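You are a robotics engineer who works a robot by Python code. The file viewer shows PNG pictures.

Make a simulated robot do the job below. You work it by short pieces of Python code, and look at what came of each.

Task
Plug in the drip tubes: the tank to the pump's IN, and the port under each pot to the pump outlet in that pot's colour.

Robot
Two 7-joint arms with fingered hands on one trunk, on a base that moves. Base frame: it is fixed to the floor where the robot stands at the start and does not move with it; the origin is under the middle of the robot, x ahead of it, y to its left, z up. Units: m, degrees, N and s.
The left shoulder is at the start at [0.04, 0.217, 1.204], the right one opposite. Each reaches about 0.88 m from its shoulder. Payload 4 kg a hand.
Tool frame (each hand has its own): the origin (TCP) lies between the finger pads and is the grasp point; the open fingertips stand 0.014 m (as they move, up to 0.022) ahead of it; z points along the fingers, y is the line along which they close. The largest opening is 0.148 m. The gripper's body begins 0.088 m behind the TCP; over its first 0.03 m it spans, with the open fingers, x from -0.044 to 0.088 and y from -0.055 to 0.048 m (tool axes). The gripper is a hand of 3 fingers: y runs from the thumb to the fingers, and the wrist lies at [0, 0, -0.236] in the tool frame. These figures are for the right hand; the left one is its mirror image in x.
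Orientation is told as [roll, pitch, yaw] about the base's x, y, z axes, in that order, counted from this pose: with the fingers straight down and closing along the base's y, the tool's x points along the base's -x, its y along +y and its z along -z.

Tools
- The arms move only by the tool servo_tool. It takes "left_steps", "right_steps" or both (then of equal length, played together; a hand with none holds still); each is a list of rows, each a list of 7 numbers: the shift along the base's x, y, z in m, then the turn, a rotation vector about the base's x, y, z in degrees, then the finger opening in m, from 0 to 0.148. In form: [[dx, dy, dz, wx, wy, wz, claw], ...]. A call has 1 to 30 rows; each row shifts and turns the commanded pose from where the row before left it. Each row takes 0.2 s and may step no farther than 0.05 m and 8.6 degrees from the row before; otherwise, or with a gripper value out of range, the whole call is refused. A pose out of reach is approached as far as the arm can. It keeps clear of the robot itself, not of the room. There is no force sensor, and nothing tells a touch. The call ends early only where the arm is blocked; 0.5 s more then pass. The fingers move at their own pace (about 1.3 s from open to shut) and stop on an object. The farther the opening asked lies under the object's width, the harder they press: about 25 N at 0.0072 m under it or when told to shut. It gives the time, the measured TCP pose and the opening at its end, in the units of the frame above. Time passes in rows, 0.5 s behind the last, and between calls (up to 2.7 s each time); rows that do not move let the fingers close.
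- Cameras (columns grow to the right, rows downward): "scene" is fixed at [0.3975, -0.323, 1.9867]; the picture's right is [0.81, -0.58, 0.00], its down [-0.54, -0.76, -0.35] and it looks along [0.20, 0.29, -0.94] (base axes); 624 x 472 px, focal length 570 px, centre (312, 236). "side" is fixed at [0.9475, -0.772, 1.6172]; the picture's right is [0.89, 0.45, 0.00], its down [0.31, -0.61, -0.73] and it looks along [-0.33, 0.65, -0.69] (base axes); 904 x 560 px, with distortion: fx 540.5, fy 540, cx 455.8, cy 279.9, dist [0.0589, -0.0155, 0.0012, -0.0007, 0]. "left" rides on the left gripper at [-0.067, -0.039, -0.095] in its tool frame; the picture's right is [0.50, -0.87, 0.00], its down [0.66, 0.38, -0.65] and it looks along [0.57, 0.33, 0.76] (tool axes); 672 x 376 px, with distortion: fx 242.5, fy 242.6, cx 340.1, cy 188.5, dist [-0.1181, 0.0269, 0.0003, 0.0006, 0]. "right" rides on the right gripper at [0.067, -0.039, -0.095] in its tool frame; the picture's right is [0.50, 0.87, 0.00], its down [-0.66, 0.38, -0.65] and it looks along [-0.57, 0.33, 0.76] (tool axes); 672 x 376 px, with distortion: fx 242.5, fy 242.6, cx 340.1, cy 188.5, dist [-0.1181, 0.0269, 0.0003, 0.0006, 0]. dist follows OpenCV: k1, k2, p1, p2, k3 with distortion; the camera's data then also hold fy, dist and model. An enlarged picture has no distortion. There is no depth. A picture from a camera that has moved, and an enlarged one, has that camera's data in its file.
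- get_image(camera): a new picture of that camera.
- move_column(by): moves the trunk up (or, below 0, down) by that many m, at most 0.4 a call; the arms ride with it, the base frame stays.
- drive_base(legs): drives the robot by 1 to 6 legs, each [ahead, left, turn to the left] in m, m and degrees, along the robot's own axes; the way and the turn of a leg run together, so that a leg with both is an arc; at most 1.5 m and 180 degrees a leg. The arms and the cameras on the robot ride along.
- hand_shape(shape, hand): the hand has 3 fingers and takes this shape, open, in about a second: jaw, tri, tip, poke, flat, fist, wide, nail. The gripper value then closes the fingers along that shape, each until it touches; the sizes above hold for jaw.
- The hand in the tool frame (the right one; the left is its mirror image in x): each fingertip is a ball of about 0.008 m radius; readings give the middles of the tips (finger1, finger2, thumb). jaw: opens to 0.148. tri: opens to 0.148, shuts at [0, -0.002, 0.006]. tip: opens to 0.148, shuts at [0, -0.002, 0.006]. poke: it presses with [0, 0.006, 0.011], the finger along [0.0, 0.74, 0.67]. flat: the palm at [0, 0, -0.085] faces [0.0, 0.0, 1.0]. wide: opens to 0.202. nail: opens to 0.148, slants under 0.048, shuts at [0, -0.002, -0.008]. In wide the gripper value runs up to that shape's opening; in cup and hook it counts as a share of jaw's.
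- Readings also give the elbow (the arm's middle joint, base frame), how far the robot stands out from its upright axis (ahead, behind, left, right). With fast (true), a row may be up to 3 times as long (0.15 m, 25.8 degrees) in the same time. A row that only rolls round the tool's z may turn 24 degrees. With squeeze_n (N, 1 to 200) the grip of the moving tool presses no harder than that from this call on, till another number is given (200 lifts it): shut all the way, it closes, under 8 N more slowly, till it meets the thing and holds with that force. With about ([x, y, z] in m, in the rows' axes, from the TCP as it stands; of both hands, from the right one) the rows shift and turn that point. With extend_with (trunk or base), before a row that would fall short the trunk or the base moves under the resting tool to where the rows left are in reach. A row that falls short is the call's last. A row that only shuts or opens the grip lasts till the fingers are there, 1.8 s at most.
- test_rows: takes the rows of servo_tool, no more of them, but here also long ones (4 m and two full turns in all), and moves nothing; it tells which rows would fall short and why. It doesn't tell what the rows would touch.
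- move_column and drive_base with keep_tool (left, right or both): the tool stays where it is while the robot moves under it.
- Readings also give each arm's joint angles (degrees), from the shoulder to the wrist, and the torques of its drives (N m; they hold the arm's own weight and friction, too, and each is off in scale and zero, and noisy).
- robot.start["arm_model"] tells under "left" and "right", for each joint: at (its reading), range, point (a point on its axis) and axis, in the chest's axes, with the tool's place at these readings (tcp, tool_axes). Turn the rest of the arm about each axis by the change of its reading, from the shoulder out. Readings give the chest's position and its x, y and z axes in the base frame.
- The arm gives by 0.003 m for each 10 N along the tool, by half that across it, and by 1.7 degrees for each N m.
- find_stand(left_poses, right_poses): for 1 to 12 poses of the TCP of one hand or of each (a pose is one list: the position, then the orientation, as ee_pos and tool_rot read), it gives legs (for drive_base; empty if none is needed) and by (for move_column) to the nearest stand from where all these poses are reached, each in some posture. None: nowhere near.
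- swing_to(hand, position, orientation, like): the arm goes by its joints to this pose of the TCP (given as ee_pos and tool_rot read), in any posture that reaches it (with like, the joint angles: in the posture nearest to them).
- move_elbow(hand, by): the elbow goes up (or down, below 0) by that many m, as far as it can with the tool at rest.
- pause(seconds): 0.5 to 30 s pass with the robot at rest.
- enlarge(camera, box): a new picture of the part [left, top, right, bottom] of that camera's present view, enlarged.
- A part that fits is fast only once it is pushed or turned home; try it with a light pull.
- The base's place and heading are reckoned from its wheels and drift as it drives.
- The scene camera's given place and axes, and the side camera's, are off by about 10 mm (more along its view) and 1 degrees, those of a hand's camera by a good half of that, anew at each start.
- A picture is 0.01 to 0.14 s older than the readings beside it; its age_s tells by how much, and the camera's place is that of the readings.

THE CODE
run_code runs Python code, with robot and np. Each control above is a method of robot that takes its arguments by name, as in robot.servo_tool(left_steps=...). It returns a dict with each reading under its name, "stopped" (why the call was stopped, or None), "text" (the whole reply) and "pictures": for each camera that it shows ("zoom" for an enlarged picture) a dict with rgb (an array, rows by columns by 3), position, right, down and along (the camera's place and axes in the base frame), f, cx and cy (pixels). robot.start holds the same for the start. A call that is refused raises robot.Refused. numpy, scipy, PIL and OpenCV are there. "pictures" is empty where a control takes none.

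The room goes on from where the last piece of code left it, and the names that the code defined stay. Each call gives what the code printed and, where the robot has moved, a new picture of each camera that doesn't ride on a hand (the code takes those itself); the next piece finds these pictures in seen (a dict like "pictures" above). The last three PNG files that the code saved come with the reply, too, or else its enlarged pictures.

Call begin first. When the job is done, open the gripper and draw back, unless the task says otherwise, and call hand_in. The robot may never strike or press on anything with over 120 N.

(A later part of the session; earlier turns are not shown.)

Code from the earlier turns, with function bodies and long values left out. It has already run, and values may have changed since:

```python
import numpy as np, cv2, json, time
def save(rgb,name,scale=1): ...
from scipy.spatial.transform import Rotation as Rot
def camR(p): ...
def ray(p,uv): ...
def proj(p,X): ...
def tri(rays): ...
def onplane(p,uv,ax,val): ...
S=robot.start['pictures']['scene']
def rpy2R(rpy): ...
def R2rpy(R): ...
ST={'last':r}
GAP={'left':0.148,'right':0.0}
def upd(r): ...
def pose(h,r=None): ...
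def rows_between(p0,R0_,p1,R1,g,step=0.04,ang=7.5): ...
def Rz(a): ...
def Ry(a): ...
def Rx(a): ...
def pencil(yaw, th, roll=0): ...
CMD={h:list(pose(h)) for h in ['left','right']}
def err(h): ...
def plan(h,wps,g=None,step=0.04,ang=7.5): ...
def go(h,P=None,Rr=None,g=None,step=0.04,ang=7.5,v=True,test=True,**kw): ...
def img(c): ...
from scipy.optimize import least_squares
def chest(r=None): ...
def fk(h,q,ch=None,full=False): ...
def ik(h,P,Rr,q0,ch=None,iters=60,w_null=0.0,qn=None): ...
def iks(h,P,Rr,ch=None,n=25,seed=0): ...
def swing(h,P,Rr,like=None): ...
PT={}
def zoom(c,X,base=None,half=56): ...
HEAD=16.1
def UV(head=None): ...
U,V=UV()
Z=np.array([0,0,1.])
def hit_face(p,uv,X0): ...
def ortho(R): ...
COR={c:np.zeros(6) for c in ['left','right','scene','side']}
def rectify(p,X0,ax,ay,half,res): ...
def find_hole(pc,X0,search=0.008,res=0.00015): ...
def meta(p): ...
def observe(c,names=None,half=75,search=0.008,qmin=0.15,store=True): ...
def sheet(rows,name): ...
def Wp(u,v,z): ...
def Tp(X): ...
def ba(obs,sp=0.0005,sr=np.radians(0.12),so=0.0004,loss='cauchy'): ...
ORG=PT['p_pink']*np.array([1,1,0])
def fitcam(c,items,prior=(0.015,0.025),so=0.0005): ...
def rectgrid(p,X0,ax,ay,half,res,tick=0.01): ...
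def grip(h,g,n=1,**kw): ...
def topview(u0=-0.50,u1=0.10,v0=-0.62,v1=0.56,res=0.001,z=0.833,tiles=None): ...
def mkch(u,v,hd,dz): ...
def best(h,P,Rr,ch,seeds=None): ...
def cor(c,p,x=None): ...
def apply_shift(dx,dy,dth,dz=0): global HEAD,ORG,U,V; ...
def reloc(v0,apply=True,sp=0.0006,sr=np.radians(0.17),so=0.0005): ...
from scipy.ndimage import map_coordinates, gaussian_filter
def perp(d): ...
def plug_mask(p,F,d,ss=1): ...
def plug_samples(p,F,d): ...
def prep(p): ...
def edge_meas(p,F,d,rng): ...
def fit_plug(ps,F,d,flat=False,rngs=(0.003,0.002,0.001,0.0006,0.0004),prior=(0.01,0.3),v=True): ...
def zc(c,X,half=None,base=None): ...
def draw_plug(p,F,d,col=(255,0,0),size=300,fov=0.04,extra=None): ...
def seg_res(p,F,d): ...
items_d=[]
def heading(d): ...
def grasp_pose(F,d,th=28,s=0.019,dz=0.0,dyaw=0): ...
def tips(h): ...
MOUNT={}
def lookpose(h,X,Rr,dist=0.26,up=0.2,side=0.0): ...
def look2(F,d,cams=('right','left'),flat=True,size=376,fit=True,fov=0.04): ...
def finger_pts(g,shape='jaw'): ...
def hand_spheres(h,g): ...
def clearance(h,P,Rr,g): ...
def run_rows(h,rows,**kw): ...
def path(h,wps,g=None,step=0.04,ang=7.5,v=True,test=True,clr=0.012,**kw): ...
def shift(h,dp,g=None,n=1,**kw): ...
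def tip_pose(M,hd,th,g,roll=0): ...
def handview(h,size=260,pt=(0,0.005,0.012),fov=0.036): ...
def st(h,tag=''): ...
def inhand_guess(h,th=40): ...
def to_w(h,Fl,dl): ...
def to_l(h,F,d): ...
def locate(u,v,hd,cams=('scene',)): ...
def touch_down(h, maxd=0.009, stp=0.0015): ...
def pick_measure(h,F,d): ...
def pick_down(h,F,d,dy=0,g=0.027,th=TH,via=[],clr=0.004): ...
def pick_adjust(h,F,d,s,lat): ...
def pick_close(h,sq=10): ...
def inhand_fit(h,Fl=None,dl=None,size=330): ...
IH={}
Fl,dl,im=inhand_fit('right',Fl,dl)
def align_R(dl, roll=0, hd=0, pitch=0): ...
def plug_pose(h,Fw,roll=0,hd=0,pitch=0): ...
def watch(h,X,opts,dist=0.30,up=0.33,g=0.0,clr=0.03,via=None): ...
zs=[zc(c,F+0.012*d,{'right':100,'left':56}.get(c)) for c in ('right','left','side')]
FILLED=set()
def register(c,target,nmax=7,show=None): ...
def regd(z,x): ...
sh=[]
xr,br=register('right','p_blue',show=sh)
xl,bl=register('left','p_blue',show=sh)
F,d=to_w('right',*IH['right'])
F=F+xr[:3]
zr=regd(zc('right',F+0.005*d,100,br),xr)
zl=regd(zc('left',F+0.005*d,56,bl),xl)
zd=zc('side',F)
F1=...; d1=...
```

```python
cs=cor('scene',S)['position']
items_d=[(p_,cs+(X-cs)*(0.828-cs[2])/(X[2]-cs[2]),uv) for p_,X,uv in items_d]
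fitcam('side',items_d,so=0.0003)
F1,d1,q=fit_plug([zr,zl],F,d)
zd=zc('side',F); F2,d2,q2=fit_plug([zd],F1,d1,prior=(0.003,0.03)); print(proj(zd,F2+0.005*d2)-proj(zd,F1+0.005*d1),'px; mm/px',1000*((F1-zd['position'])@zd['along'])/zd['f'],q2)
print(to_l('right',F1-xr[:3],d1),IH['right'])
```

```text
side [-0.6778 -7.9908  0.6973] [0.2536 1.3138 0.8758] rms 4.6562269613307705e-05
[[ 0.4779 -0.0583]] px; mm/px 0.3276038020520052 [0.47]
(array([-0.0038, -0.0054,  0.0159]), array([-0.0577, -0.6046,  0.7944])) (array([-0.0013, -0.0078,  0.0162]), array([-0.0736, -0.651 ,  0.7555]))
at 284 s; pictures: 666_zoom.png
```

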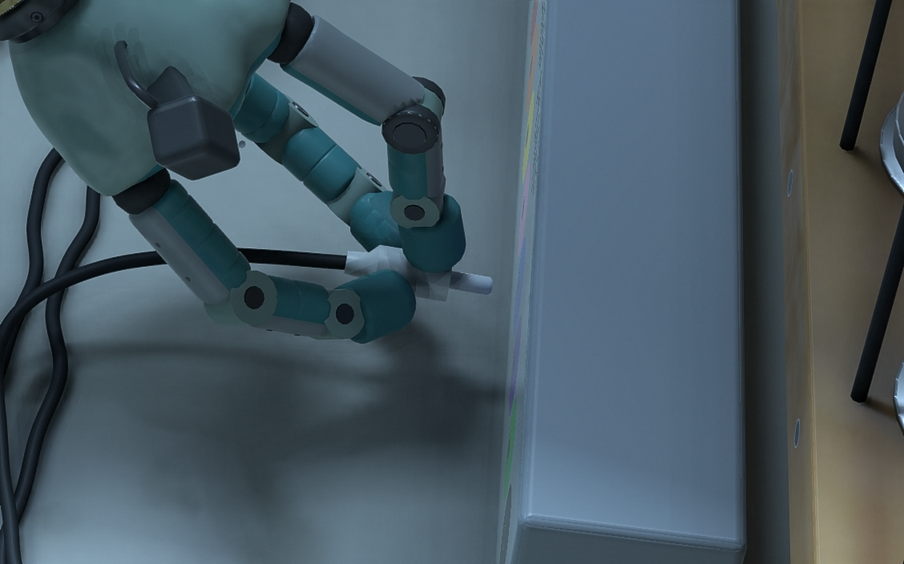

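```python
REG={}
def measure(h,port,cams=None,fresh=False,size=330,nmax=5,rngs=(0.003,0.002,0.001,0.0006,0.0004),guess=None):
    o='left' if h=='right' else 'right'; cams=cams or (h,o,'side'); zs=[]
    F,d=to_w(h,*IH[h]); xh=np.zeros(6)
    for c in cams:
        if c in('left','right'):
            x,b=register(c,port,nmax) if (fresh or c==h or c not in REG) else (REG[c],cor(c,img(c)))
            if c!=h and not fresh and c in REG:
                # keep the standing camera's registered pose
                x=np.r_[REG[c+'P']-b['position'],Rot.from_matrix(REG[c+'R']@camR(b).T).as_rotvec()]
            REG[c]=x; rb=regd(b,x); REG[c+'P']=rb['position']; REG[c+'R']=camR(rb)
            if c==h: xh=x; Rx_=Rot.from_rotvec(x[3:]).as_matrix(); F=b['position']+x[:3]+Rx_@(F-b['position']); d=Rx_@d; bh=b
            zs.append(regd(zc(c,F+0.002*d-x[:3],100 if c==h else 56,b),x))
        else: zs.append(zc(c,F))
    if guess is not None: F,d=guess
    F,d,q=fit_plug(zs,F,d,prior=(0.003,0.1),rngs=rngs)
    IH[h]=to_l(h,bh['position']+Rx_.T@(F-bh['position']-xh[:3]),Rx_.T@d)
    off=(Tp(F+0.0139*d)-Tp(PT[port]))*1000; dt=Tp(ORG+d)
    print('>> tip',off.round(2),'yaw %.1f pitch %.1f'%(np.degrees(np.arctan2(dt[1],dt[0])),np.degrees(np.arcsin(dt[2]))),q,'IH',(IH[h][0]*1000).round(1),IH[h][1].round(2))
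    return F,d,np.hstack([draw_plug(z,F,d,size=size,fov=0.033,extra=[PT[port]]) for z in zs])
def correct(h,port,F,d,stand,rot=True,gain=1.0):
    tip=F+0.0139*d; goal=PT[port]-stand*U
    w=np.cross(d,U); Rw=Rot.from_rotvec(w*(1 if rot and np.linalg.norm(w)>0.012 else 0)).as_matrix()
    Fr,dr=to_w(h,*IH[h]); arm=pose(h)[0]-(Fr+0.0139*dr)
    dp=gain*(goal-tip)+(Rw@arm-arm)
    rows=rows_between(np.zeros(3),np.eye(3),dp,Rw,GAP[h],0.008,3)
    return run_rows(h,rows+[[0,0,0,0,0,0,GAP[h]]])
IH['right']=to_l('right',F1-xr[:3],d1)
correct('right','p_blue',F1,d1,0.003)
F,d,im1=measure('right','p_blue',fresh=True)
correct('right','p_blue',F,d,0.002)
F,d,im2=measure('right','p_blue')
save(np.vstack([im1,im2]),'a.png')
```

```text
right reg [-0.7  1.5 -1.1] [-0.09  0.04  0.1 ] {'p_blue': 0.03, 'p_purple': 0.04, 'p_green': 0.01}
left reg [-1.6 -1.3 -0.9] [-0.07  0.18 -0.06] {'p_blue': 0.06, 'p_pink': 0.12, 'p_yellow': 0.04}
>> tip [-3.14  5.68  3.36] yaw 2.2 pitch 2.1 [0.13 0.23 0.15] IH [-3.6 -7.9 15.1] [-0.09 -0.64  0.77]
right reg [-1.1  1.3 -0.7] [-0.06  0.05  0.11] {'p_purple': 0.01, 'p_green': 0.01, 'p_yellow': 0.01, 'p_orange': 0.01}
>> tip [-1.77  0.63  1.17] yaw 0.9 pitch 1.0 [0.14 0.23 0.24] IH [-4.9 -8.4 15.4] [-0.1  -0.65  0.76]
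at 287 s; pictures: scene, side, a.png
```

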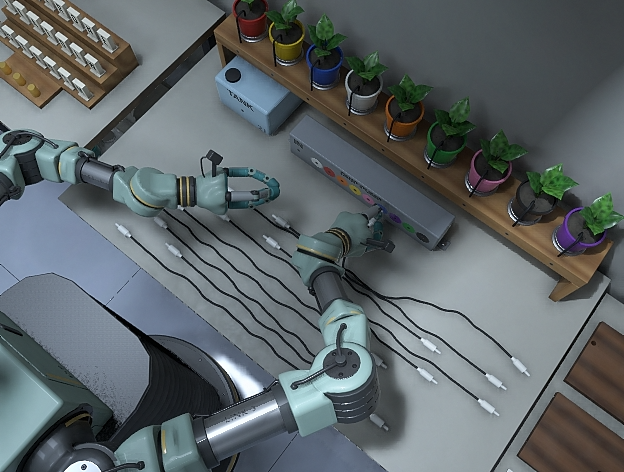

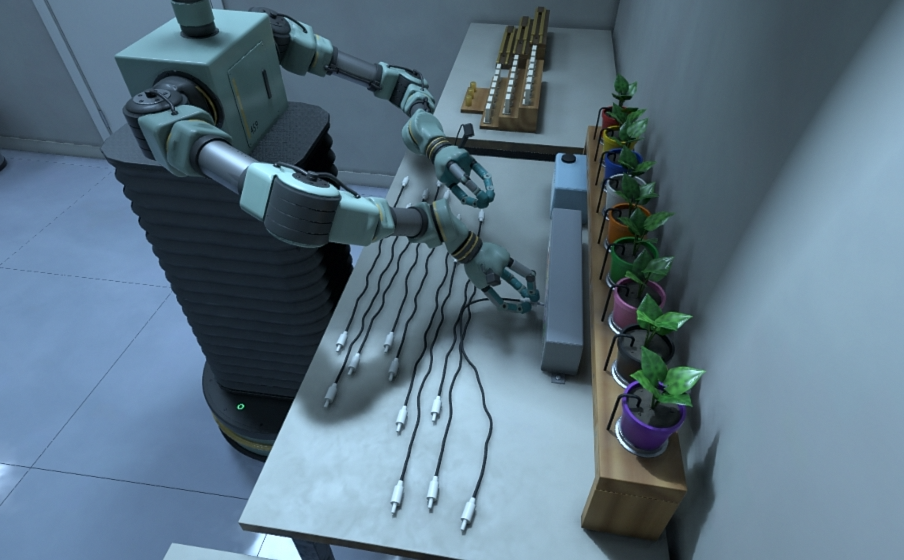

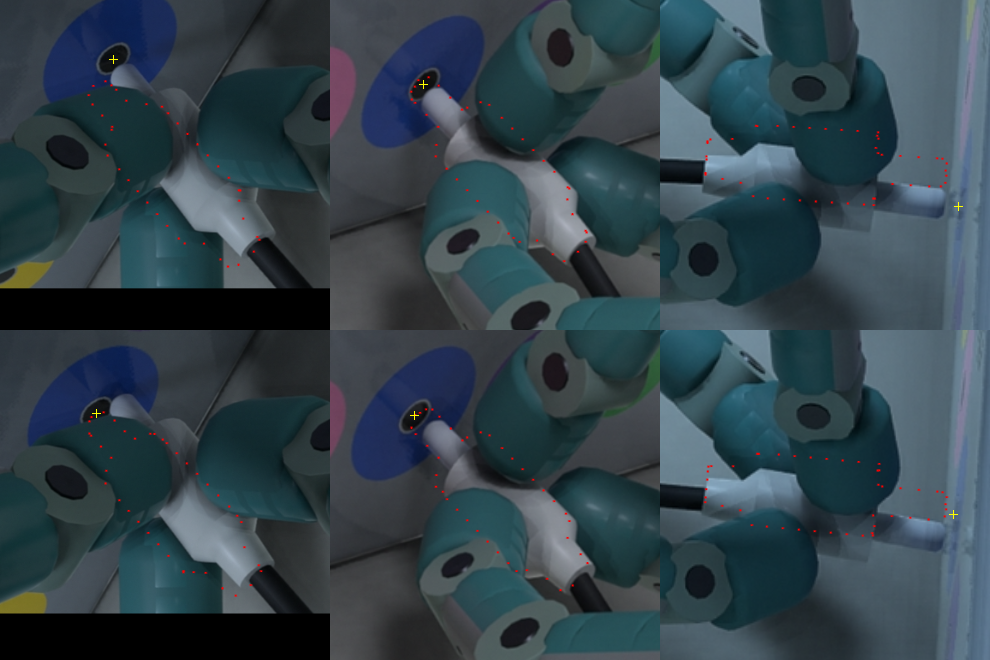

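```python
def prep(p):
    if 'g' not in p:
        f=p['rgb'].astype(np.float32); p['g']=gaussian_filter(np.log(f.min(2)+10),0.9)
        fs=gaussian_filter(f,(1,1,0)); bg=(fs[...,2]-fs[...,1])/(fs[...,1]+8)
        sat=(fs.max(2)-fs.min(2))/(fs.max(2)+8); tl=(fs[...,1]-fs[...,0])/(fs[...,1]+8); side=p['rgb'].shape[1]==904
        p['teal']=((tl>(0.33 if side else 0.27))&(bg>-0.15)&(bg<0.45)).astype(np.float32)
        p['notplug']=np.maximum(p['teal'],(sat>(0.48 if side else 0.3))|(fs.max(2)<45)).astype(np.float32)
        p['neg']=0.8 if side else 0.4
def edge_strength(p,q,n):
    def smp(I,o,order=1): qq=q+o*n; return map_coordinates(I,[qq[...,1],qq[...,0]],order=order,mode='nearest')
    gr=smp(p['g'],-1)-smp(p['g'],1)
    return np.where(gr<0,-p['neg']*gr,gr)*(smp(p['notplug'],-2.5,0)<0.5)*(smp(p['teal'],2.5,0)<0.5)
def edge_meas(p,F,d,rng):
    prep(p); pts,uv,n=plug_samples(p,F,d)
    if len(pts)==0: return pts,uv,n,np.zeros(0)
    sc=p['f']/((F-p['position'])@p['along']); L=max(2.5,rng*sc); ts=np.arange(-L,L+0.01,0.5)
    gr=edge_strength(p,uv[:,None]+ts[None,:,None]*n[:,None],n[:,None])
    sc_=np.sqrt(gr)*np.exp(-0.5*(ts/(0.9*L))**2)[None]
    j=sc_.argmax(1); i=np.arange(len(j)); jj=np.clip(j,1,len(ts)-2)
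    y0,y1,y2=gr[i,jj-1],gr[i,jj],gr[i,jj+1]; off=np.clip(0.5*(y0-y2)/np.minimum(y0-2*y1+y2,-1e-6),-1,1)
    w=np.clip((gr[i,j]-0.015)/0.06,0,1)*(j==jj)
    return pts,uv+(ts[jj]+0.5*off)[:,None]*n,n,w
def coarse(ps,F,d,R=0.006,stp=0.0005,flat=False,sig=0.006):
    g=np.arange(-R,R+1e-9,stp); T=np.stack(np.meshgrid(g,g,[0.] if flat else g,indexing='ij'),-1).reshape(-1,3); tot=np.zeros(len(T))
    for p in ps:
        prep(p); pts,uv,n=plug_samples(p,F,d)
        if len(pts)<10: continue
        sc=p['f']/((F-p['position'])@p['along']); dl=proj(p,F+T)-proj(p,F); L=np.abs(dl).max()+2; s_=max(1,0.00025*sc); gg=np.arange(-L,L,s_)
        gx,gy=np.meshgrid(gg,gg); sh=np.stack([gx,gy],-1).reshape(-1,1,2)
        e=edge_strength(p,uv[None,::2]+sh,n[None,::2]); M=np.clip(e/0.10,0,1).mean(1).reshape(gx.shape); M=gaussian_filter(M,0.0004*sc/s_)
        tot+=map_coordinates(M,[(dl[:,1]+L)/s_,(dl[:,0]+L)/s_],order=1,mode='nearest')
    tot*=np.exp(-0.15*(np.linalg.norm(T,axis=1)/sig)**2)
    return F+T[tot.argmax()]
_fit0=fit_plug
def fit_plug(ps,F,d,flat=False,rngs=None,prior=(0.01,0.3),R=0.006):
    F=np.array(F,float); d=np.array(d,float)/np.linalg.norm(d)
    if R: F=coarse(ps,F,d,R,flat=flat,sig=0.006 if (flat or len(ps)>1) else 0.003)
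    return _fit0(ps,F,d,flat=flat,rngs=(0.0014,0.001,0.0006,0.0004),prior=prior)
IH['right']=to_l('right',*to_w('right',np.array([-0.0038,-0.0054,0.0159]),np.array([-0.0577,-0.6046,0.7944])))
t0=time.time(); F,d,im1=measure('right','p_blue'); print(time.time()-t0); save(im1,'a.png')
```

```text
right reg [-1.1  1.3 -0.7] [-0.06  0.05  0.11] {'p_purple': 0.01, 'p_green': 0.01, 'p_yellow': 0.01, 'p_orange': 0.01}
>> tip [-1.81 -4.4  -2.84] yaw -2.7 pitch -2.0 [0.38 0.38 0.33] IH [-0.8 -6.1 17.7] [-0.04 -0.61  0.79]
13.484053373336792
at 287 s; pictures: a.png
```

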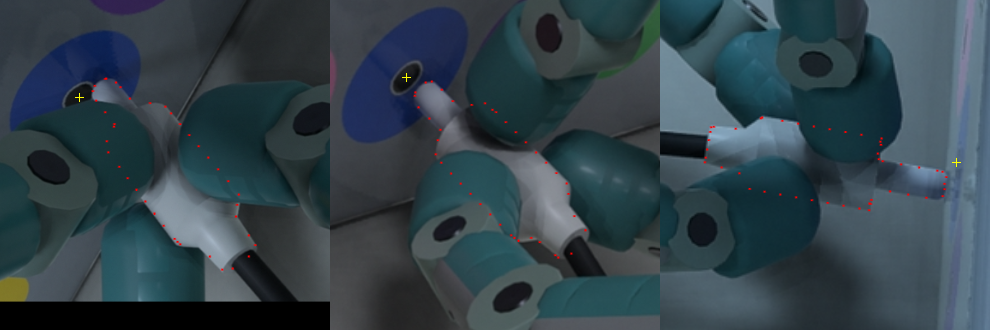

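```python
def chk(h):
    rr=robot.get_image(camera=h); b=cor(h,rr['pictures'][h]); p,R=pose(h); print(h,((R.T@(b['position']-p)-MOUNT[h][0])*1000).round(1),Rot.from_matrix(R.T@camR(b)@MOUNT[h][1].T).as_rotvec(degrees=True).round(2)); return rr
rr=chk('right'); chk('left'); print(rr['text'][:400])
correct('right','p_blue',F,d,0.002); chk('right')
F,d,im1=measure('right','p_blue'); save(im1,'a.png')
```

```text
right [-1.1 -1.   1.1] [0.02 0.02 0.11]
left [-0.3 -0.4  1.7] [ 0.14  0.22 -0.04]
taken
right [-2.3 -1.2 -0.4] [0.05 0.04 0.14]
right reg [-0.8  1.2 -0.8] [-0.26 -0.02 -0.04] {'p_purple': 0.05, 'p_green': 0.03, 'p_yellow': 0.02}
>> tip [-2.19 -0.21 -0.29] yaw -0.2 pitch -0.1 [0.37 0.38 0.31] IH [-1.8 -6.4 16.2] [-0.04 -0.61  0.79]
at 288 s; pictures: scene, side, a.png
```

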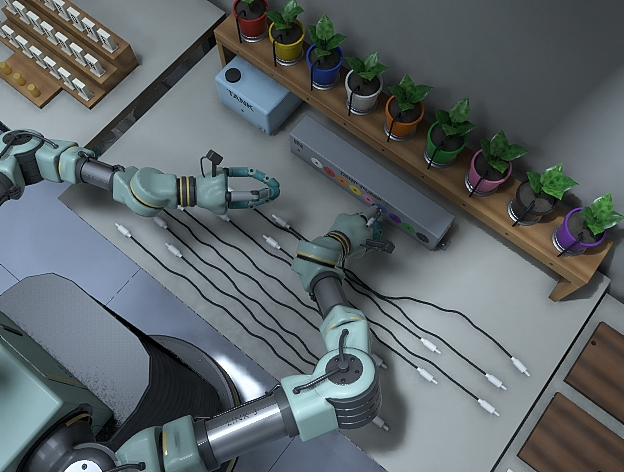

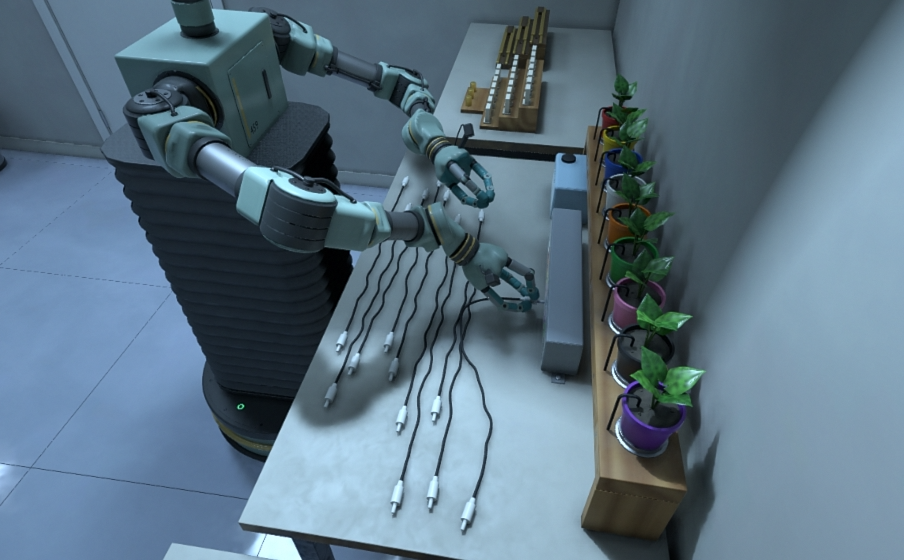

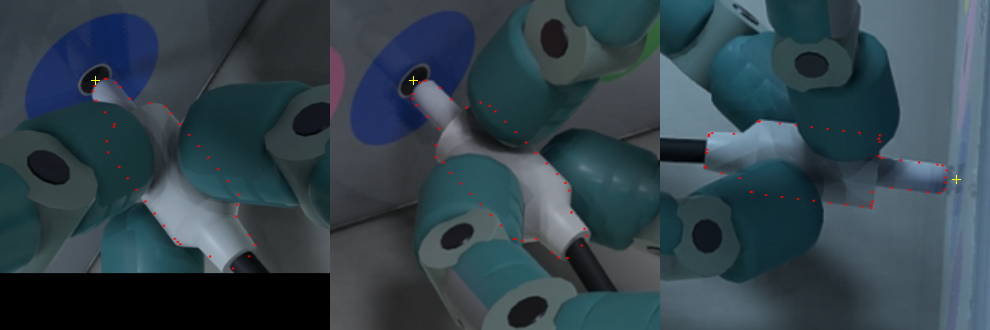

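```python
for h,sx in [('right',1),('left',-1)]:
    Rm=MOUNT[h][1]; MOUNT[h]=(np.array([sx*0.067,-0.039,-0.095])+Rm@COR[h][:3],Rm)
print(MOUNT['right'][0],MOUNT['left'][0])
def tool_from_cam(h,b): R=camR(b)@MOUNT[h][1].T; return b['position']-R@MOUNT[h][0],R
def standing(c,port,fresh,nmax):
    if fresh or c not in REG:
        x,b=register(c,port,nmax); rb=regd(b,x); REG[c]=(rb['position'],camR(rb)); return x,b
    b=cor(c,img(c)); return np.r_[REG[c][0]-b['position'],Rot.from_matrix(REG[c][1]@camR(b).T).as_rotvec()],b
def measure(h,port,cams=None,fresh=True,size=330,nmax=5,R=0.004,guess=None,show=True):
    o='left' if h=='right' else 'right'; cams=cams or (h,o,'side'); zs=[]
    x,b=register(h,port,nmax); p,Rt=tool_from_cam(h,regd(b,x)); F,d=p+Rt@IH[h][0],Rt@IH[h][1]
    if guess is not None: F,d=guess
    for c in cams:
        if c==h: zs.append(regd(zc(c,F-0.003*d-x[:3],105,b),x))
        elif c==o: xo,bo=standing(c,port,fresh,nmax); zs.append(regd(zc(c,F-0.003*d-xo[:3],56,bo),xo))
        else: zs.append(zc(c,F))
    F,d,q=fit_plug(zs,F,d,prior=(0.003,0.1),R=R)
    IH[h]=(Rt.T@(F-p),Rt.T@d)
    off=(Tp(F+0.0139*d)-Tp(PT[port]))*1000; dt=Tp(ORG+d); LASTM.update(off=off,q=q,p=p)
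    print('>> tip',off.round(2),'yaw %.1f pitch %.1f'%(np.degrees(np.arctan2(dt[1],dt[0])),np.degrees(np.arcsin(dt[2]))),q,'IH',(IH[h][0]*1000).round(1),IH[h][1].round(2),'hand-cmd',(Tp(ORG+p-CMD[h][0])*1000).round(1))
    return F,d,np.hstack([draw_plug(z,F,d,size=size,fov=0.033,extra=[PT[port]]) for z in zs])
LASTM={}; REG={}
r=shift('right',0.007*U+0.0002*V+0.0003*Z,n=4); print(r['right_joint torques']); st('right')
F,d,im1=measure('right','p_blue'); save(im1,'a.png')
```

```text
[ 0.0678 -0.04   -0.0944] [-0.0694 -0.0411 -0.1024]
[17.83, 0.55, 4.64, -1.82, -0.86, -0.51, 0.02]
 gap 0.0181 [[12.2, 4.4, 4.4], [-13.9, 4.6, 4.0], [-0.3, -10.3, 3.9]] z [0.8624 0.8627 0.8745] err [-1.1  0.5  0.9]
right reg [-1.6  2.1 -1.3] [-0.03  0.1   0.13] {'p_purple': 0.02, 'p_green': 0.01, 'p_yellow': 0.01}
left reg [-1.9 -1.6 -0.7] [-0.04  0.2   0.04] {'p_pink': 0.13, 'p_green': 0.04, 'p_yellow': 0.07, 'p_orange': 0.03}
>> tip [ 4.02 -0.16 -0.14] yaw 1.2 pitch -1.3 [0.29 0.35 0.41] IH [-1.7 -5.5 17.2] [-0.06 -0.59  0.8 ] hand-cmd [-2.2  1.9 -0.4]
at 289 s; pictures: scene, side, a.png
```

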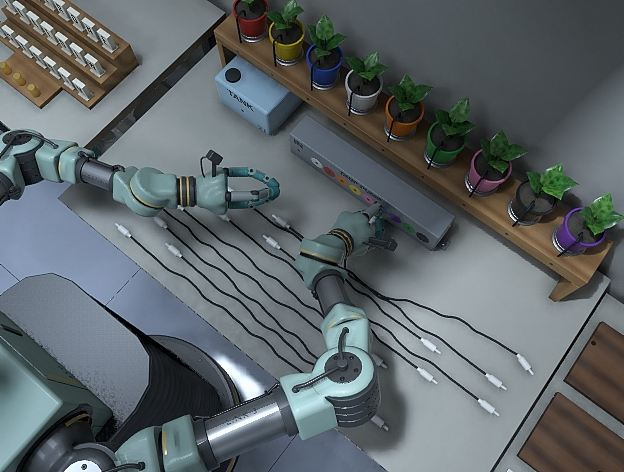

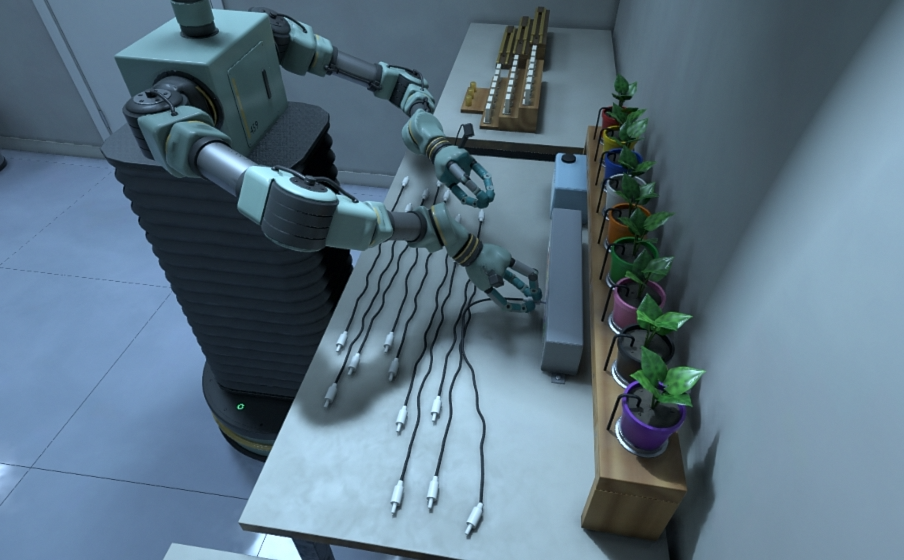

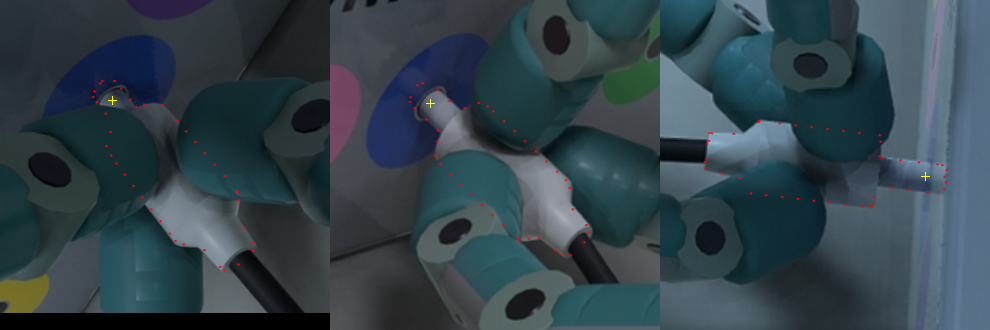

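```python
A=[]
for dd in [0.005,0.004,0.003]:
    r=shift('right',dd*U,n=3); print(r['right_joint torques']); st('right')
    F,d,im1=measure('right','p_blue',R=0.003); A.append(im1)
save(np.vstack(A),'a.png')
```

```text
[17.77, 0.42, 4.76, -1.98, -0.98, -0.48, 0.08]
 gap 0.018 [[12.2, 4.4, 4.4], [-13.9, 4.6, 4.0], [-0.3, -9.3, 2.1]] z [0.8623 0.8625 0.8746] err [-4.1  1.1  0.7]
right reg [-0.4  0.9  0.9] [-0.06 -0.03  0.14] {'p_purple': 0.01, 'p_green': 0.01, 'p_yellow': 0.01}
left reg [-2.  -1.6 -0.7] [-0.05  0.2   0.03] {'p_pink': 0.13, 'p_green': 0.04, 'p_yellow': 0.07, 'p_orange': 0.04}
>> tip [ 8.07 -0.2  -0.19] yaw 0.2 pitch -1.5 [0.25 0.28 0.33] IH [-1.5 -5.2 17.2] [-0.05 -0.59  0.81] hand-cmd [-2.9  2.3 -0.2]
[18.45, 0.04, 5.15, -3.1, -1.4, -0.43, -0.01]
 gap 0.0174 [[12.6, 5.2, 3.8], [-13.4, 5.1, 3.9], [-0.2, -7.9, 1.6]] z [0.8619 0.8621 0.8737] err [-4.   1.4  0.6]
right reg [-1.5  1.  -1.3] [-0.08  0.08  0.15] {'p_purple': 0.02, 'p_green': 0.01, 'p_yellow': 0.01}
left reg [-1.5 -0.7 -0.1] [ 0.01  0.13 -0.06] {'p_pink': 0.13, 'p_green': 0.03, 'p_yellow': 0.08}
>> tip [ 9.41 -0.28 -0.08] yaw -0.4 pitch -0.2 [0.25 0.26 0.36] IH [-1.  -4.3 16.6] [-0.04 -0.61  0.79] hand-cmd [-4.5  2.8  0. ]
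[19.88, 0.19, 5.49, -3.71, -1.8, -0.69, 0.0]
 gap 0.0175 [[12.6, 5.2, 3.8], [-12.5, 5.6, 3.9], [-0.2, -7.9, 1.6]] z [0.862  0.8618 0.8738] err [-5.9 -1.   0.7]
right reg [-0.1  1.6 -1.5] [-0.09  0.02  0.14] {'p_purple': 0.01, 'p_green': 0.0, 'p_yellow': 0.01}
left reg [-1.5 -0.7 -0.1] [ 0.01  0.13 -0.06] {'p_pink': 0.12, 'p_green': 0.03, 'p_yellow': 0.08}
>> tip [10.32 -0.12 -0.18] yaw -0.3 pitch -0.1 [0.22 0.24 0.31] IH [-0.9 -3.3 16.2] [-0.04 -0.61  0.79] hand-cmd [-5.7  3.   0.5]
at 293 s; pictures: scene, side, a.png
```

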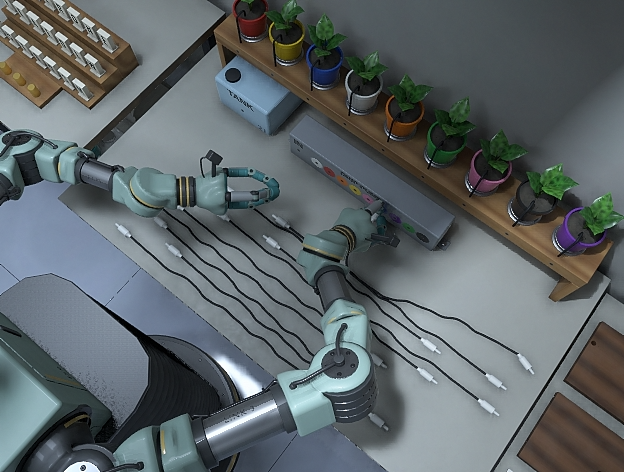

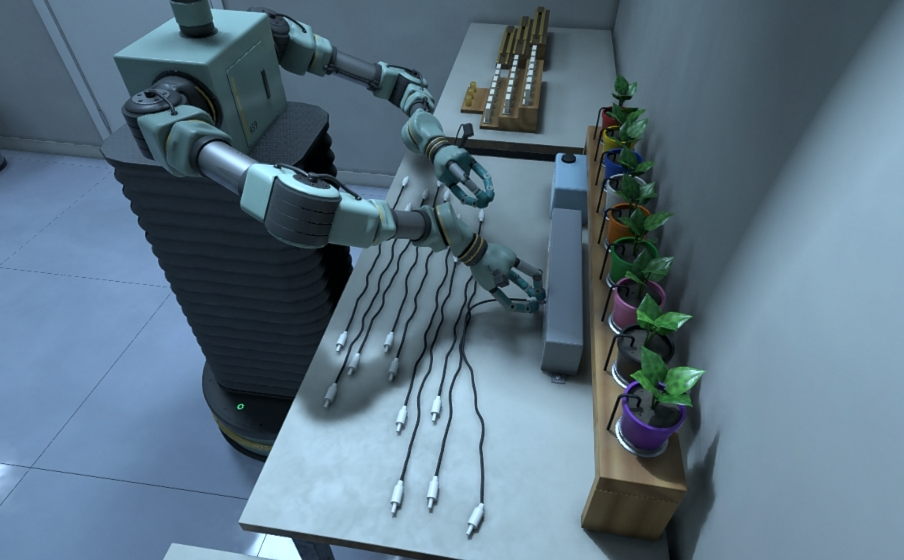

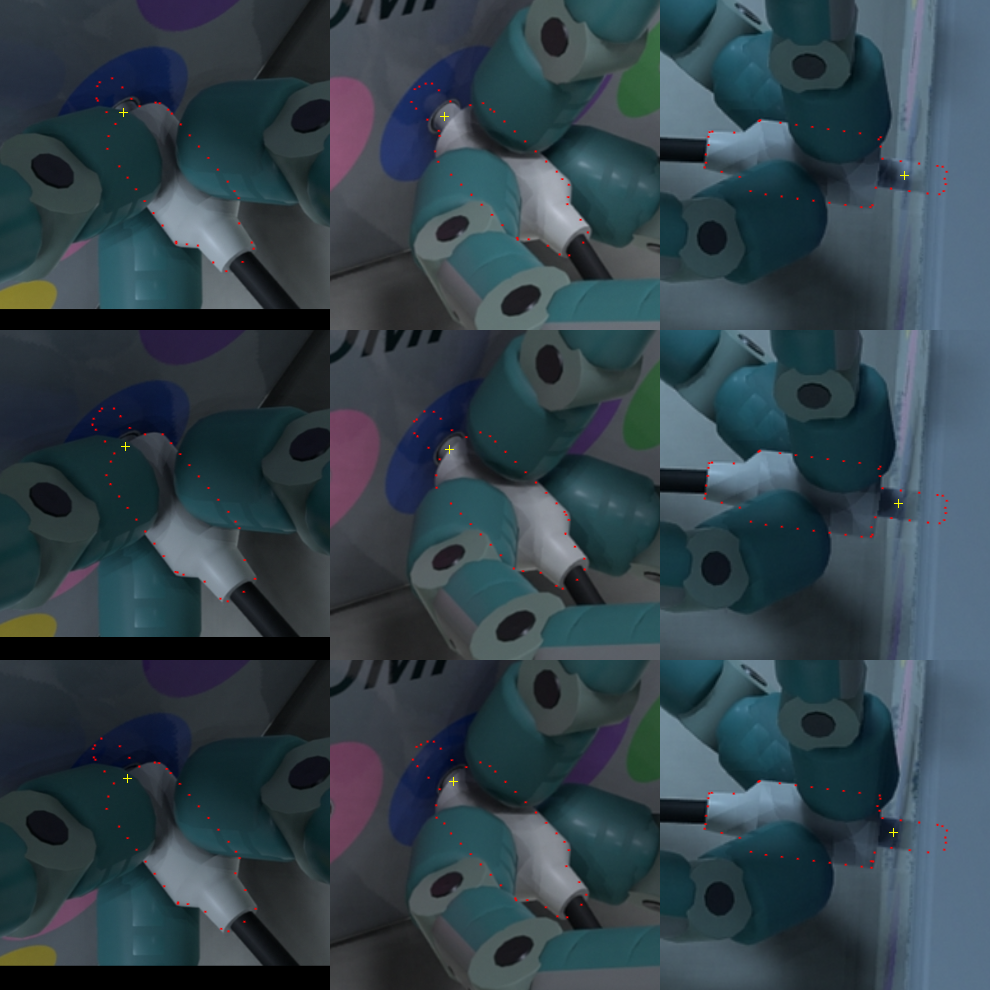

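```python
shift('right',-0.0035*U,n=2); grip('right',0.025); st('right')
F,d,im0=measure('right','p_blue',R=0.003,guess=(F,d))
shift('right',-0.0075*U-0.001*Z,n=2); grip('right',0.013,squeeze_n=12); upd(robot.pause(seconds=0.5)); st('right')
F,d,im1=measure('right','p_blue',R=0.003,guess=(F,d))
def s_of(h):
    Fl,dl=IH[h]; return ((Fl-np.array(ST['last'][h+'_fingertips']))@dl*1000).round(1)
print(s_of('right'))
r=shift('right',0.006*U,n=3); print(r['right_joint torques']); st('right')
F,d,im2=measure('right','p_blue',R=0.003,guess=(F+0.002*U,d)); print(s_of('right'))
save(np.vstack([im0,im1,im2]),'a.png')
```

```text
gap 0.0228 [[15.3, 6.7, 4.5], [-14.4, 6.3, 5.0], [-0.2, -11.1, 1.8]] z [0.8592 0.8593 0.875 ] err [-0.7  1.7 -0.5]
right reg [-0.7  0.7 -1.5] [-0.05  0.05  0.06] {'p_pink': 0.02, 'p_purple': 0.02, 'p_green': 0.01, 'p_yellow': 0.01}
left reg [-1.3 -1.9 -0.2] [-0.01  0.12 -0.06] {'p_pink': 0.13, 'p_purple': 0.02, 'p_green': 0.02, 'p_yellow': 0.07}
>> tip [10.41 -0.   -0.18] yaw -0.6 pitch 0.3 [0.24 0.28 0.29] IH [-1.1 -2.6 14.5] [-0.03 -0.61  0.79] hand-cmd [-0.4  2.9 -0.2]
 gap 0.0163 [[11.9, 6.2, 3.8], [-14.1, 6.6, 4.6], [0.0, -11.4, 4.2]] z [0.8598 0.8591 0.8736] err [-0.5  1.4  0.3]
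right reg [-0.6 -0.2  0.4] [-0.1  -0.02  0.23] {'p_purple': 0.02, 'p_green': 0.0, 'p_yellow': 0.02}
left reg [-1.4 -1.9 -0. ] [-0.02  0.11 -0.07] {'p_pink': 0.11, 'p_green': 0.03, 'p_yellow': 0.07}
>> tip [10.53 -0.14 -0.32] yaw -0.9 pitch -1.1 [0.33 0.27 0.26] IH [-1.8 -8.4 19.9] [-0.03 -0.59  0.81] hand-cmd [-0.6  2.5 -0.4]
[22.  20.8 10.9]
[18.19, -0.2, 4.89, -2.55, -1.28, -0.36, 0.02]
 gap 0.0168 [[12.0, 6.6, 3.3], [-13.0, 8.0, 4.0], [0.0, -9.3, 2.7]] z [0.8607 0.8593 0.8737] err [-4.   0.5  1.2]
right reg [-1.2  0.6 -0.9] [-0.16  0.03  0.2 ] {'p_purple': 0.02, 'p_green': 0.0, 'p_yellow': 0.01}
left reg [-1.7 -2.1 -0.2] [-0.07  0.14 -0.09] {'p_pink': 0.11, 'p_green': 0.03, 'p_yellow': 0.06}
>> tip [10.71 -0.14 -0.25] yaw -1.4 pitch 0.4 [0.29 0.28 0.23] IH [-1.5 -7.2 18.5] [-0.02 -0.62  0.79] hand-cmd [-4.5  2.9 -0.5]
[20.7 20.5 11.1]
at 298 s; pictures: scene, side, a.png
```

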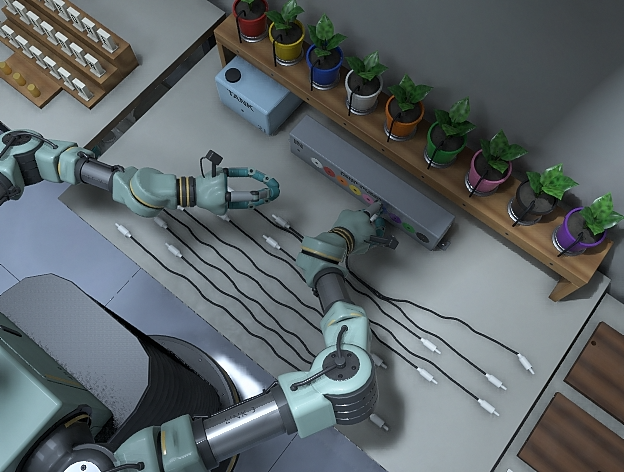

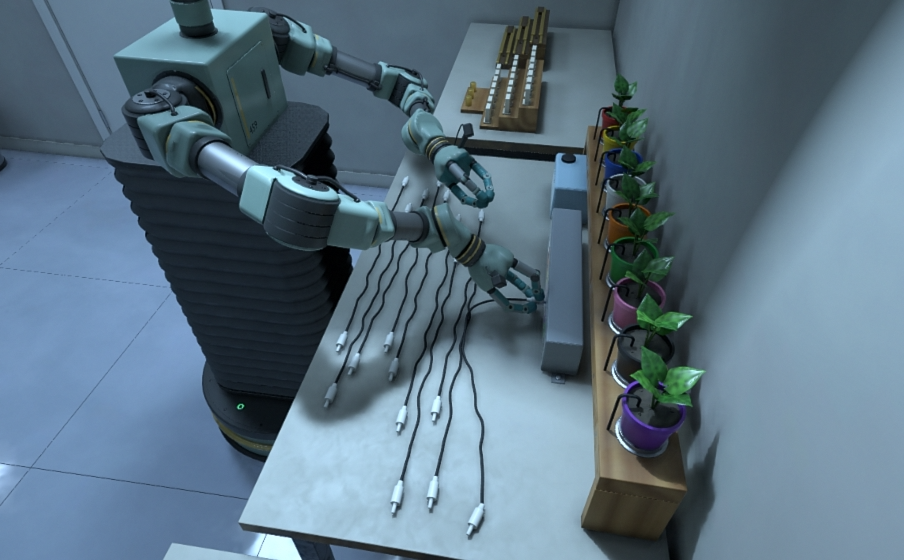

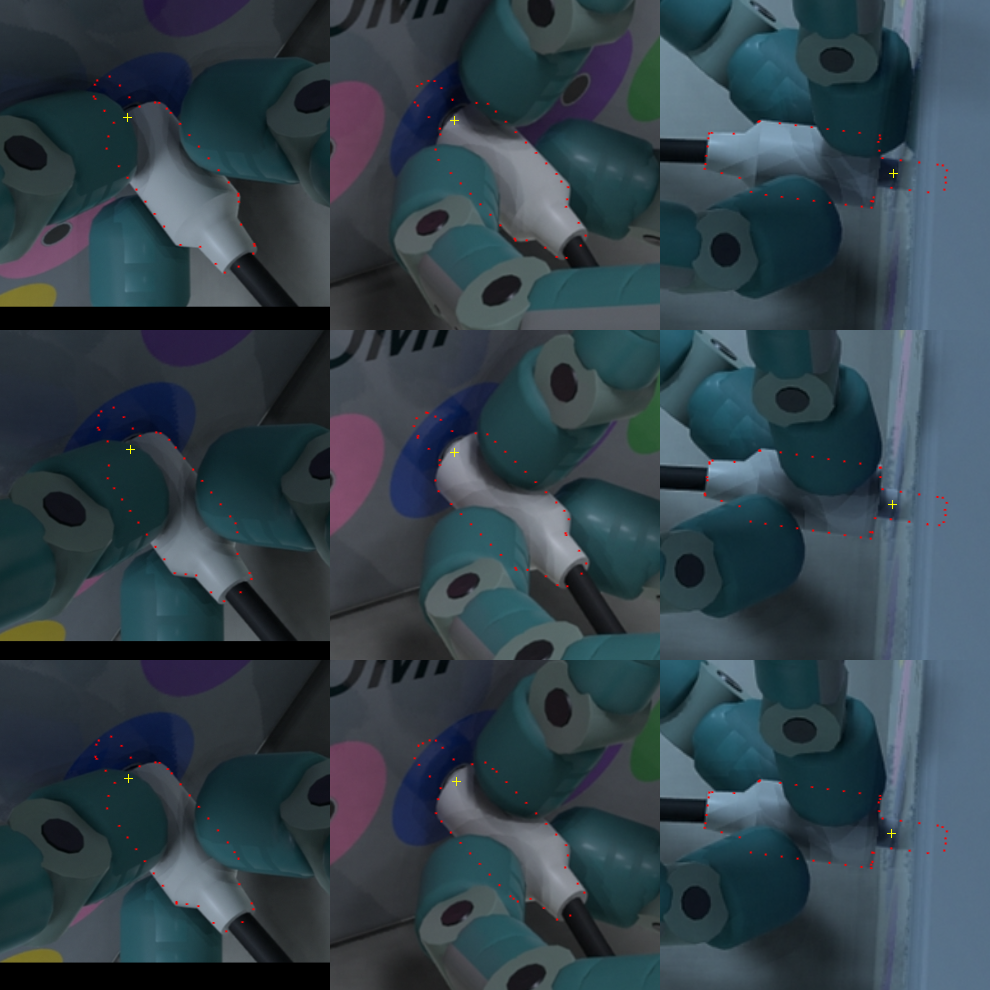

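```python
def force(h,tau0,r=None):
    r=r or ST['last']; p,R,pts,axs=fk(h,r[h+'_joint angles'],None,True); Jv=np.cross(axs,p-pts)
    dt=np.array(r[h+'_joint torques'])-np.array(tau0); w=1/np.array([0.4,0.4,0.25,0.25,0.08,0.08,0.05])
    f=np.linalg.lstsq(Jv*w[:,None],dt*w,rcond=None)[0]; return Tp(ORG+f).round(1)
tau0=[17.8,0.5,4.65,-1.82,-0.86,-0.5,0.03]
print(force('right',tau0))
A=[]
for i in range(3):
    r=shift('right',0.003*U,n=2); print(force('right',tau0)); st('right')
    F,d,im2=measure('right','p_blue',R=0.003,guess=(F+0.001*U,d)); print(s_of('right')); A.append(im2)
    if LASTM['off'][0]>13.3: break
save(np.vstack(A),'a.png')
```

```text
[ 5.7  1.1 -2. ]
[ 5.8  0.9 -1.4]
 gap 0.0168 [[12.0, 6.6, 3.3], [-13.0, 8.0, 4.0], [0.0, -9.1, 2.9]] z [0.8602 0.8588 0.8729] err [-4.5  1.1  0.7]
right reg [-1.5  1.4 -1. ] [-0.08  0.06  0.06] {'p_purple': 0.02, 'p_green': 0.01, 'p_yellow': 0.01}
left reg [-1.8 -2.1 -0.2] [-0.06  0.15 -0.08] {'p_pink': 0.12, 'p_green': 0.03, 'p_yellow': 0.07}
>> tip [12.94 -0.3  -0.4 ] yaw -1.3 pitch 0.0 [0.31 0.28 0.24] IH [-1.5 -6.9 18.4] [-0.02 -0.61  0.79] hand-cmd [-5.1  2.7 -0.3]
[20.5 20.3 11. ]
[10.2  1.5 -3.4]
 gap 0.0167 [[12.0, 6.6, 3.3], [-13.0, 8.0, 4.0], [0.0, -9.1, 2.9]] z [0.8605 0.8591 0.8732] err [-6.   0.3  1. ]
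right reg [-1.5  0.9 -1.3] [-0.13  0.06  0.14] {'p_purple': 0.02, 'p_green': 0.01, 'p_yellow': 0.01}
left reg [-1.7 -2.1 -0.2] [-0.06  0.14 -0.08] {'p_pink': 0.12, 'p_green': 0.03, 'p_yellow': 0.07}
>> tip [14.16 -0.37 -0.21] yaw -1.6 pitch 0.3 [0.32 0.27 0.27] IH [-1.3 -6.7 18. ] [-0.01 -0.61  0.79] hand-cmd [-6.3  2.8 -0.3]
[19.9 19.9 10.4]
at 300 s; pictures: scene, side, a.png
```

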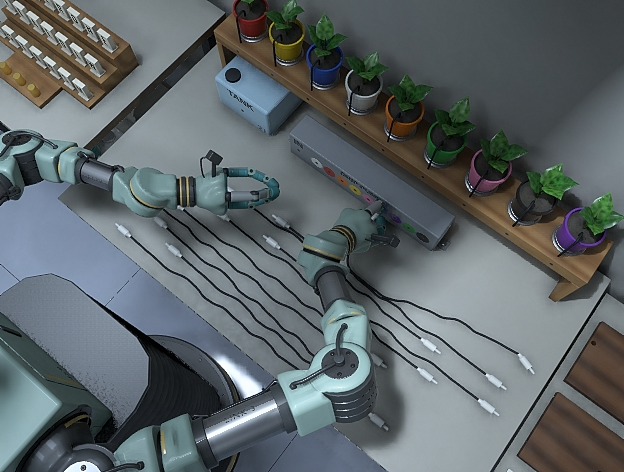

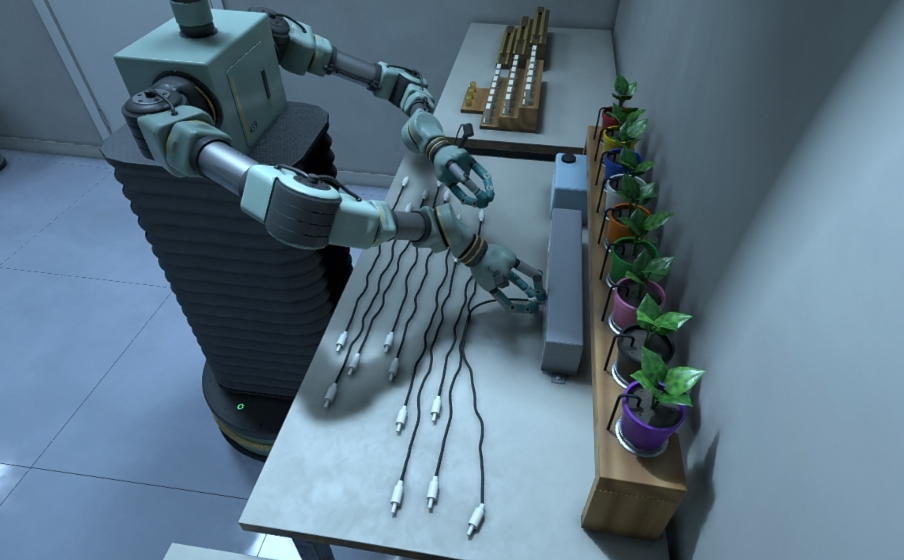

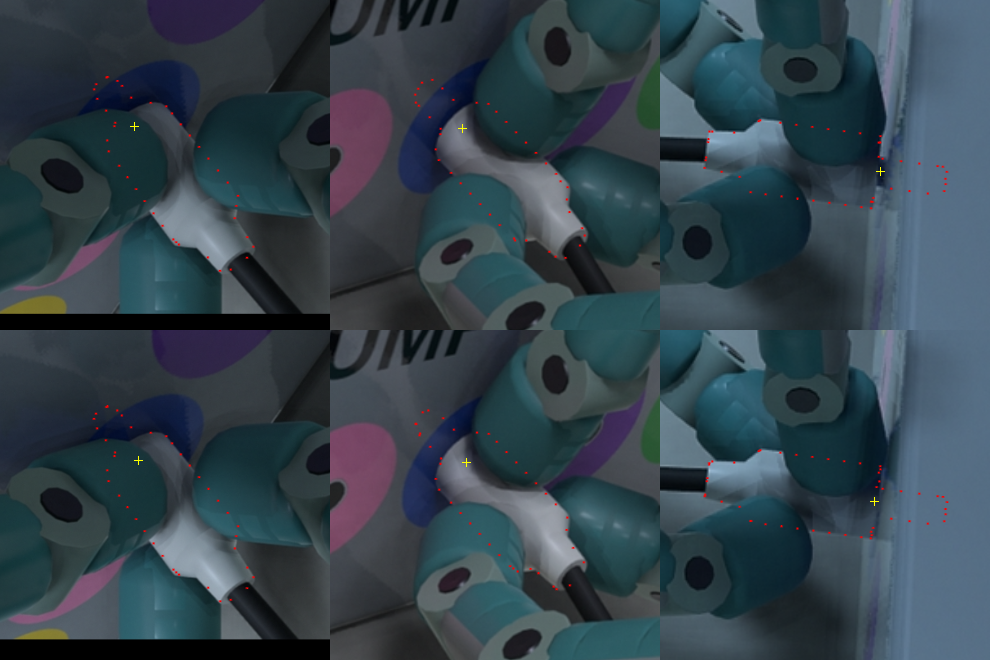

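```python
r=shift('right',0.002*U,n=2); print(force('right',tau0)); F,d,im0=measure('right','p_blue',R=0.002,guess=(F,d))
r=shift('right',-0.012*U,n=5); print(force('right',tau0)); st('right'); F,d,im1=measure('right','p_blue',R=0.003,guess=(F,d))
r=shift('right',0.002*U,n=1); grip('right',0.027); st('right')
FILLED.add('p_blue')
shift('right',-0.02*U+0.012*Z,n=3); shift('right',-0.01*U+0.03*Z,n=2)
F,d,im2=measure('right','p_blue',R=0.003,guess=(F,d),cams=('left','side'))
save(np.vstack([im1,np.hstack([im2,np.zeros_like(im2[:,:330])])]),'a.png')
```

```text
[12.4  1.5 -2.9]
right reg [-1.   0.2 -0.3] [-0.11  0.02  0.12] {'p_purple': 0.02, 'p_green': 0.01, 'p_yellow': 0.01}
left reg [-1.7 -2.1 -0.2] [-0.06  0.14 -0.08] {'p_pink': 0.11, 'p_green': 0.03, 'p_yellow': 0.06}
>> tip [14.21 -0.29 -0.21] yaw -0.8 pitch 0.3 [0.29 0.26 0.27] IH [-1.4 -5.8 17.1] [-0.03 -0.62  0.79] hand-cmd [-7.   2.5 -0.1]
[-9.   0.7  0. ]
 gap 0.0159 [[11.9, 5.8, 4.5], [-12.6, 7.0, 3.7], [0.3, -11.5, 3.9]] z [0.8586 0.8582 0.8728] err [ 1.7  3.5 -0.8]
right reg [-1.9  1.  -0.1] [-0.07  0.05  0.13] {'p_purple': 0.02, 'p_green': 0.01, 'p_yellow': 0.01}
left reg [-1.6 -1.6 -0.7] [-0.02  0.18 -0.  ] {'p_pink': 0.11, 'p_green': 0.03, 'p_yellow': 0.06}
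>> tip [14.22 -0.33 -0.3 ] yaw -0.9 pitch -0.4 [0.34 0.28 0.27] IH [-1.6 -8.2 19.6] [-0.03 -0.6   0.8 ] hand-cmd [ 1.5  2.5 -0.6]
 gap 0.0271 [[17.5, 9.4, 6.1], [-18.0, 11.7, 6.4], [-0.5, -19.5, 4.6]] z [0.8557 0.8539 0.8796] err [-0.6  0.8  0.2]
right reg [-0.9  1.1 -1.2] [-0.06  0.08  0.08] {'p_pink': 0.05, 'p_purple': 0.05, 'p_green': 0.02, 'p_yellow': 0.02, 'p_orange': 0.02}
left reg [-1.6 -2.1  0.3] [-0.04  0.09 -0.1 ] {'p_pink': 0.12, 'p_purple': 0.01, 'p_green': 0.03, 'p_yellow': 0.04, 'p_orange': 0.02}
>> tip [14.23 -0.33  0.48] yaw -1.0 pitch 0.5 [0.26 0.49] IH [-3.1  4.3 70.1] [-0.03 -0.62  0.79] hand-cmd [-2.9  2.2 -1.1]
at 307 s; pictures: scene, side, a.png
```

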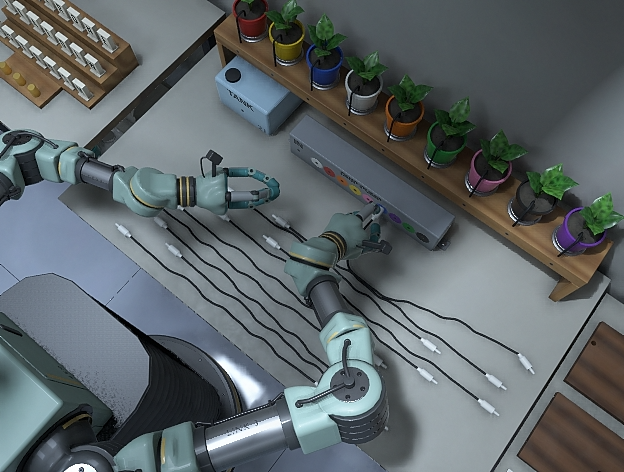

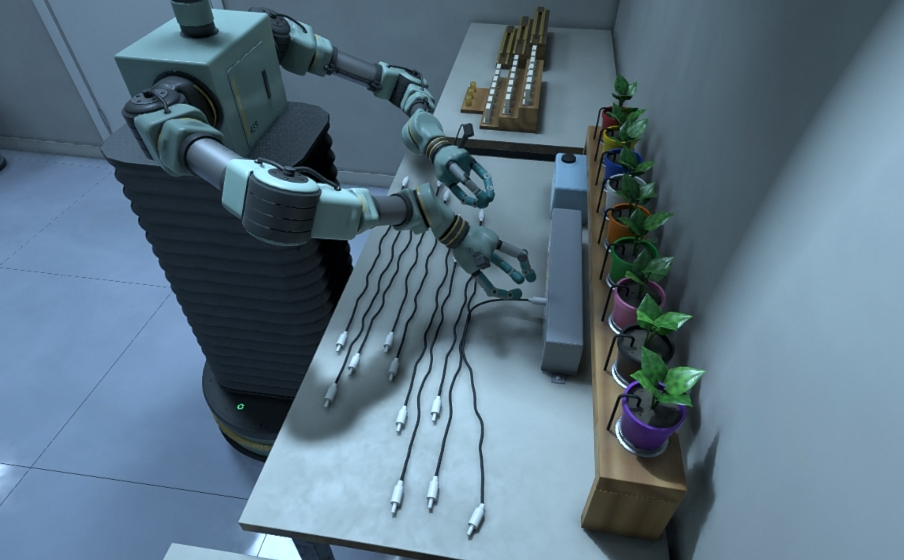

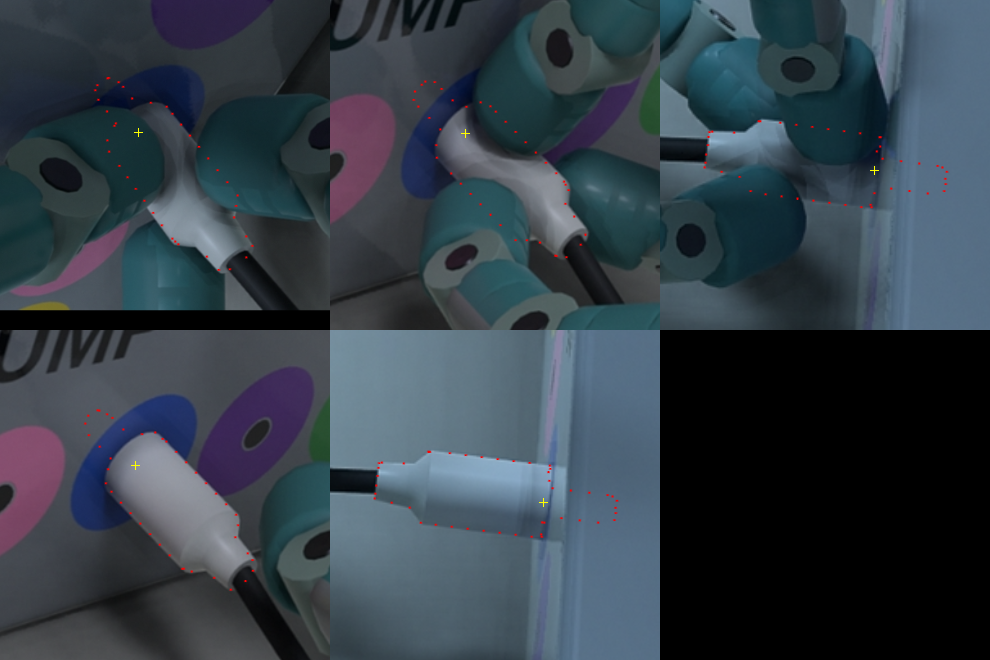

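```python
PARKL=lambda: (Wp(-0.12,0.50,1.14),pencil(HEAD-10,35,0))
go('left',*PARKL(),g=0.0)
go('right',Wp(-0.10,-0.04,1.0),None)
go('right',Wp(-0.17,-0.42,1.08),pencil(HEAD-10,40))
save(topview(),'a.png')
```

```text
left at [-0.1211  0.5001  1.1411] err [-1.1 -0.2  1.1] [-0.1 -0.1  0.4] q [  85   59  -60  112   86  -86 -113]
right at [-0.1026 -0.0369  1.0012] err [-3.4  2.3  1.2] [0.1 0.1 0.3] q [ 110   45 -121  115   58  -71  -65]
right at [-0.1697 -0.4199  1.0787] err [ 0.3  0.1 -1.3] [ 0.1 -0.1  0.3] q [ 124   83 -115   87   96  -58 -147]
at 314 s; pictures: scene, side, a.png
```

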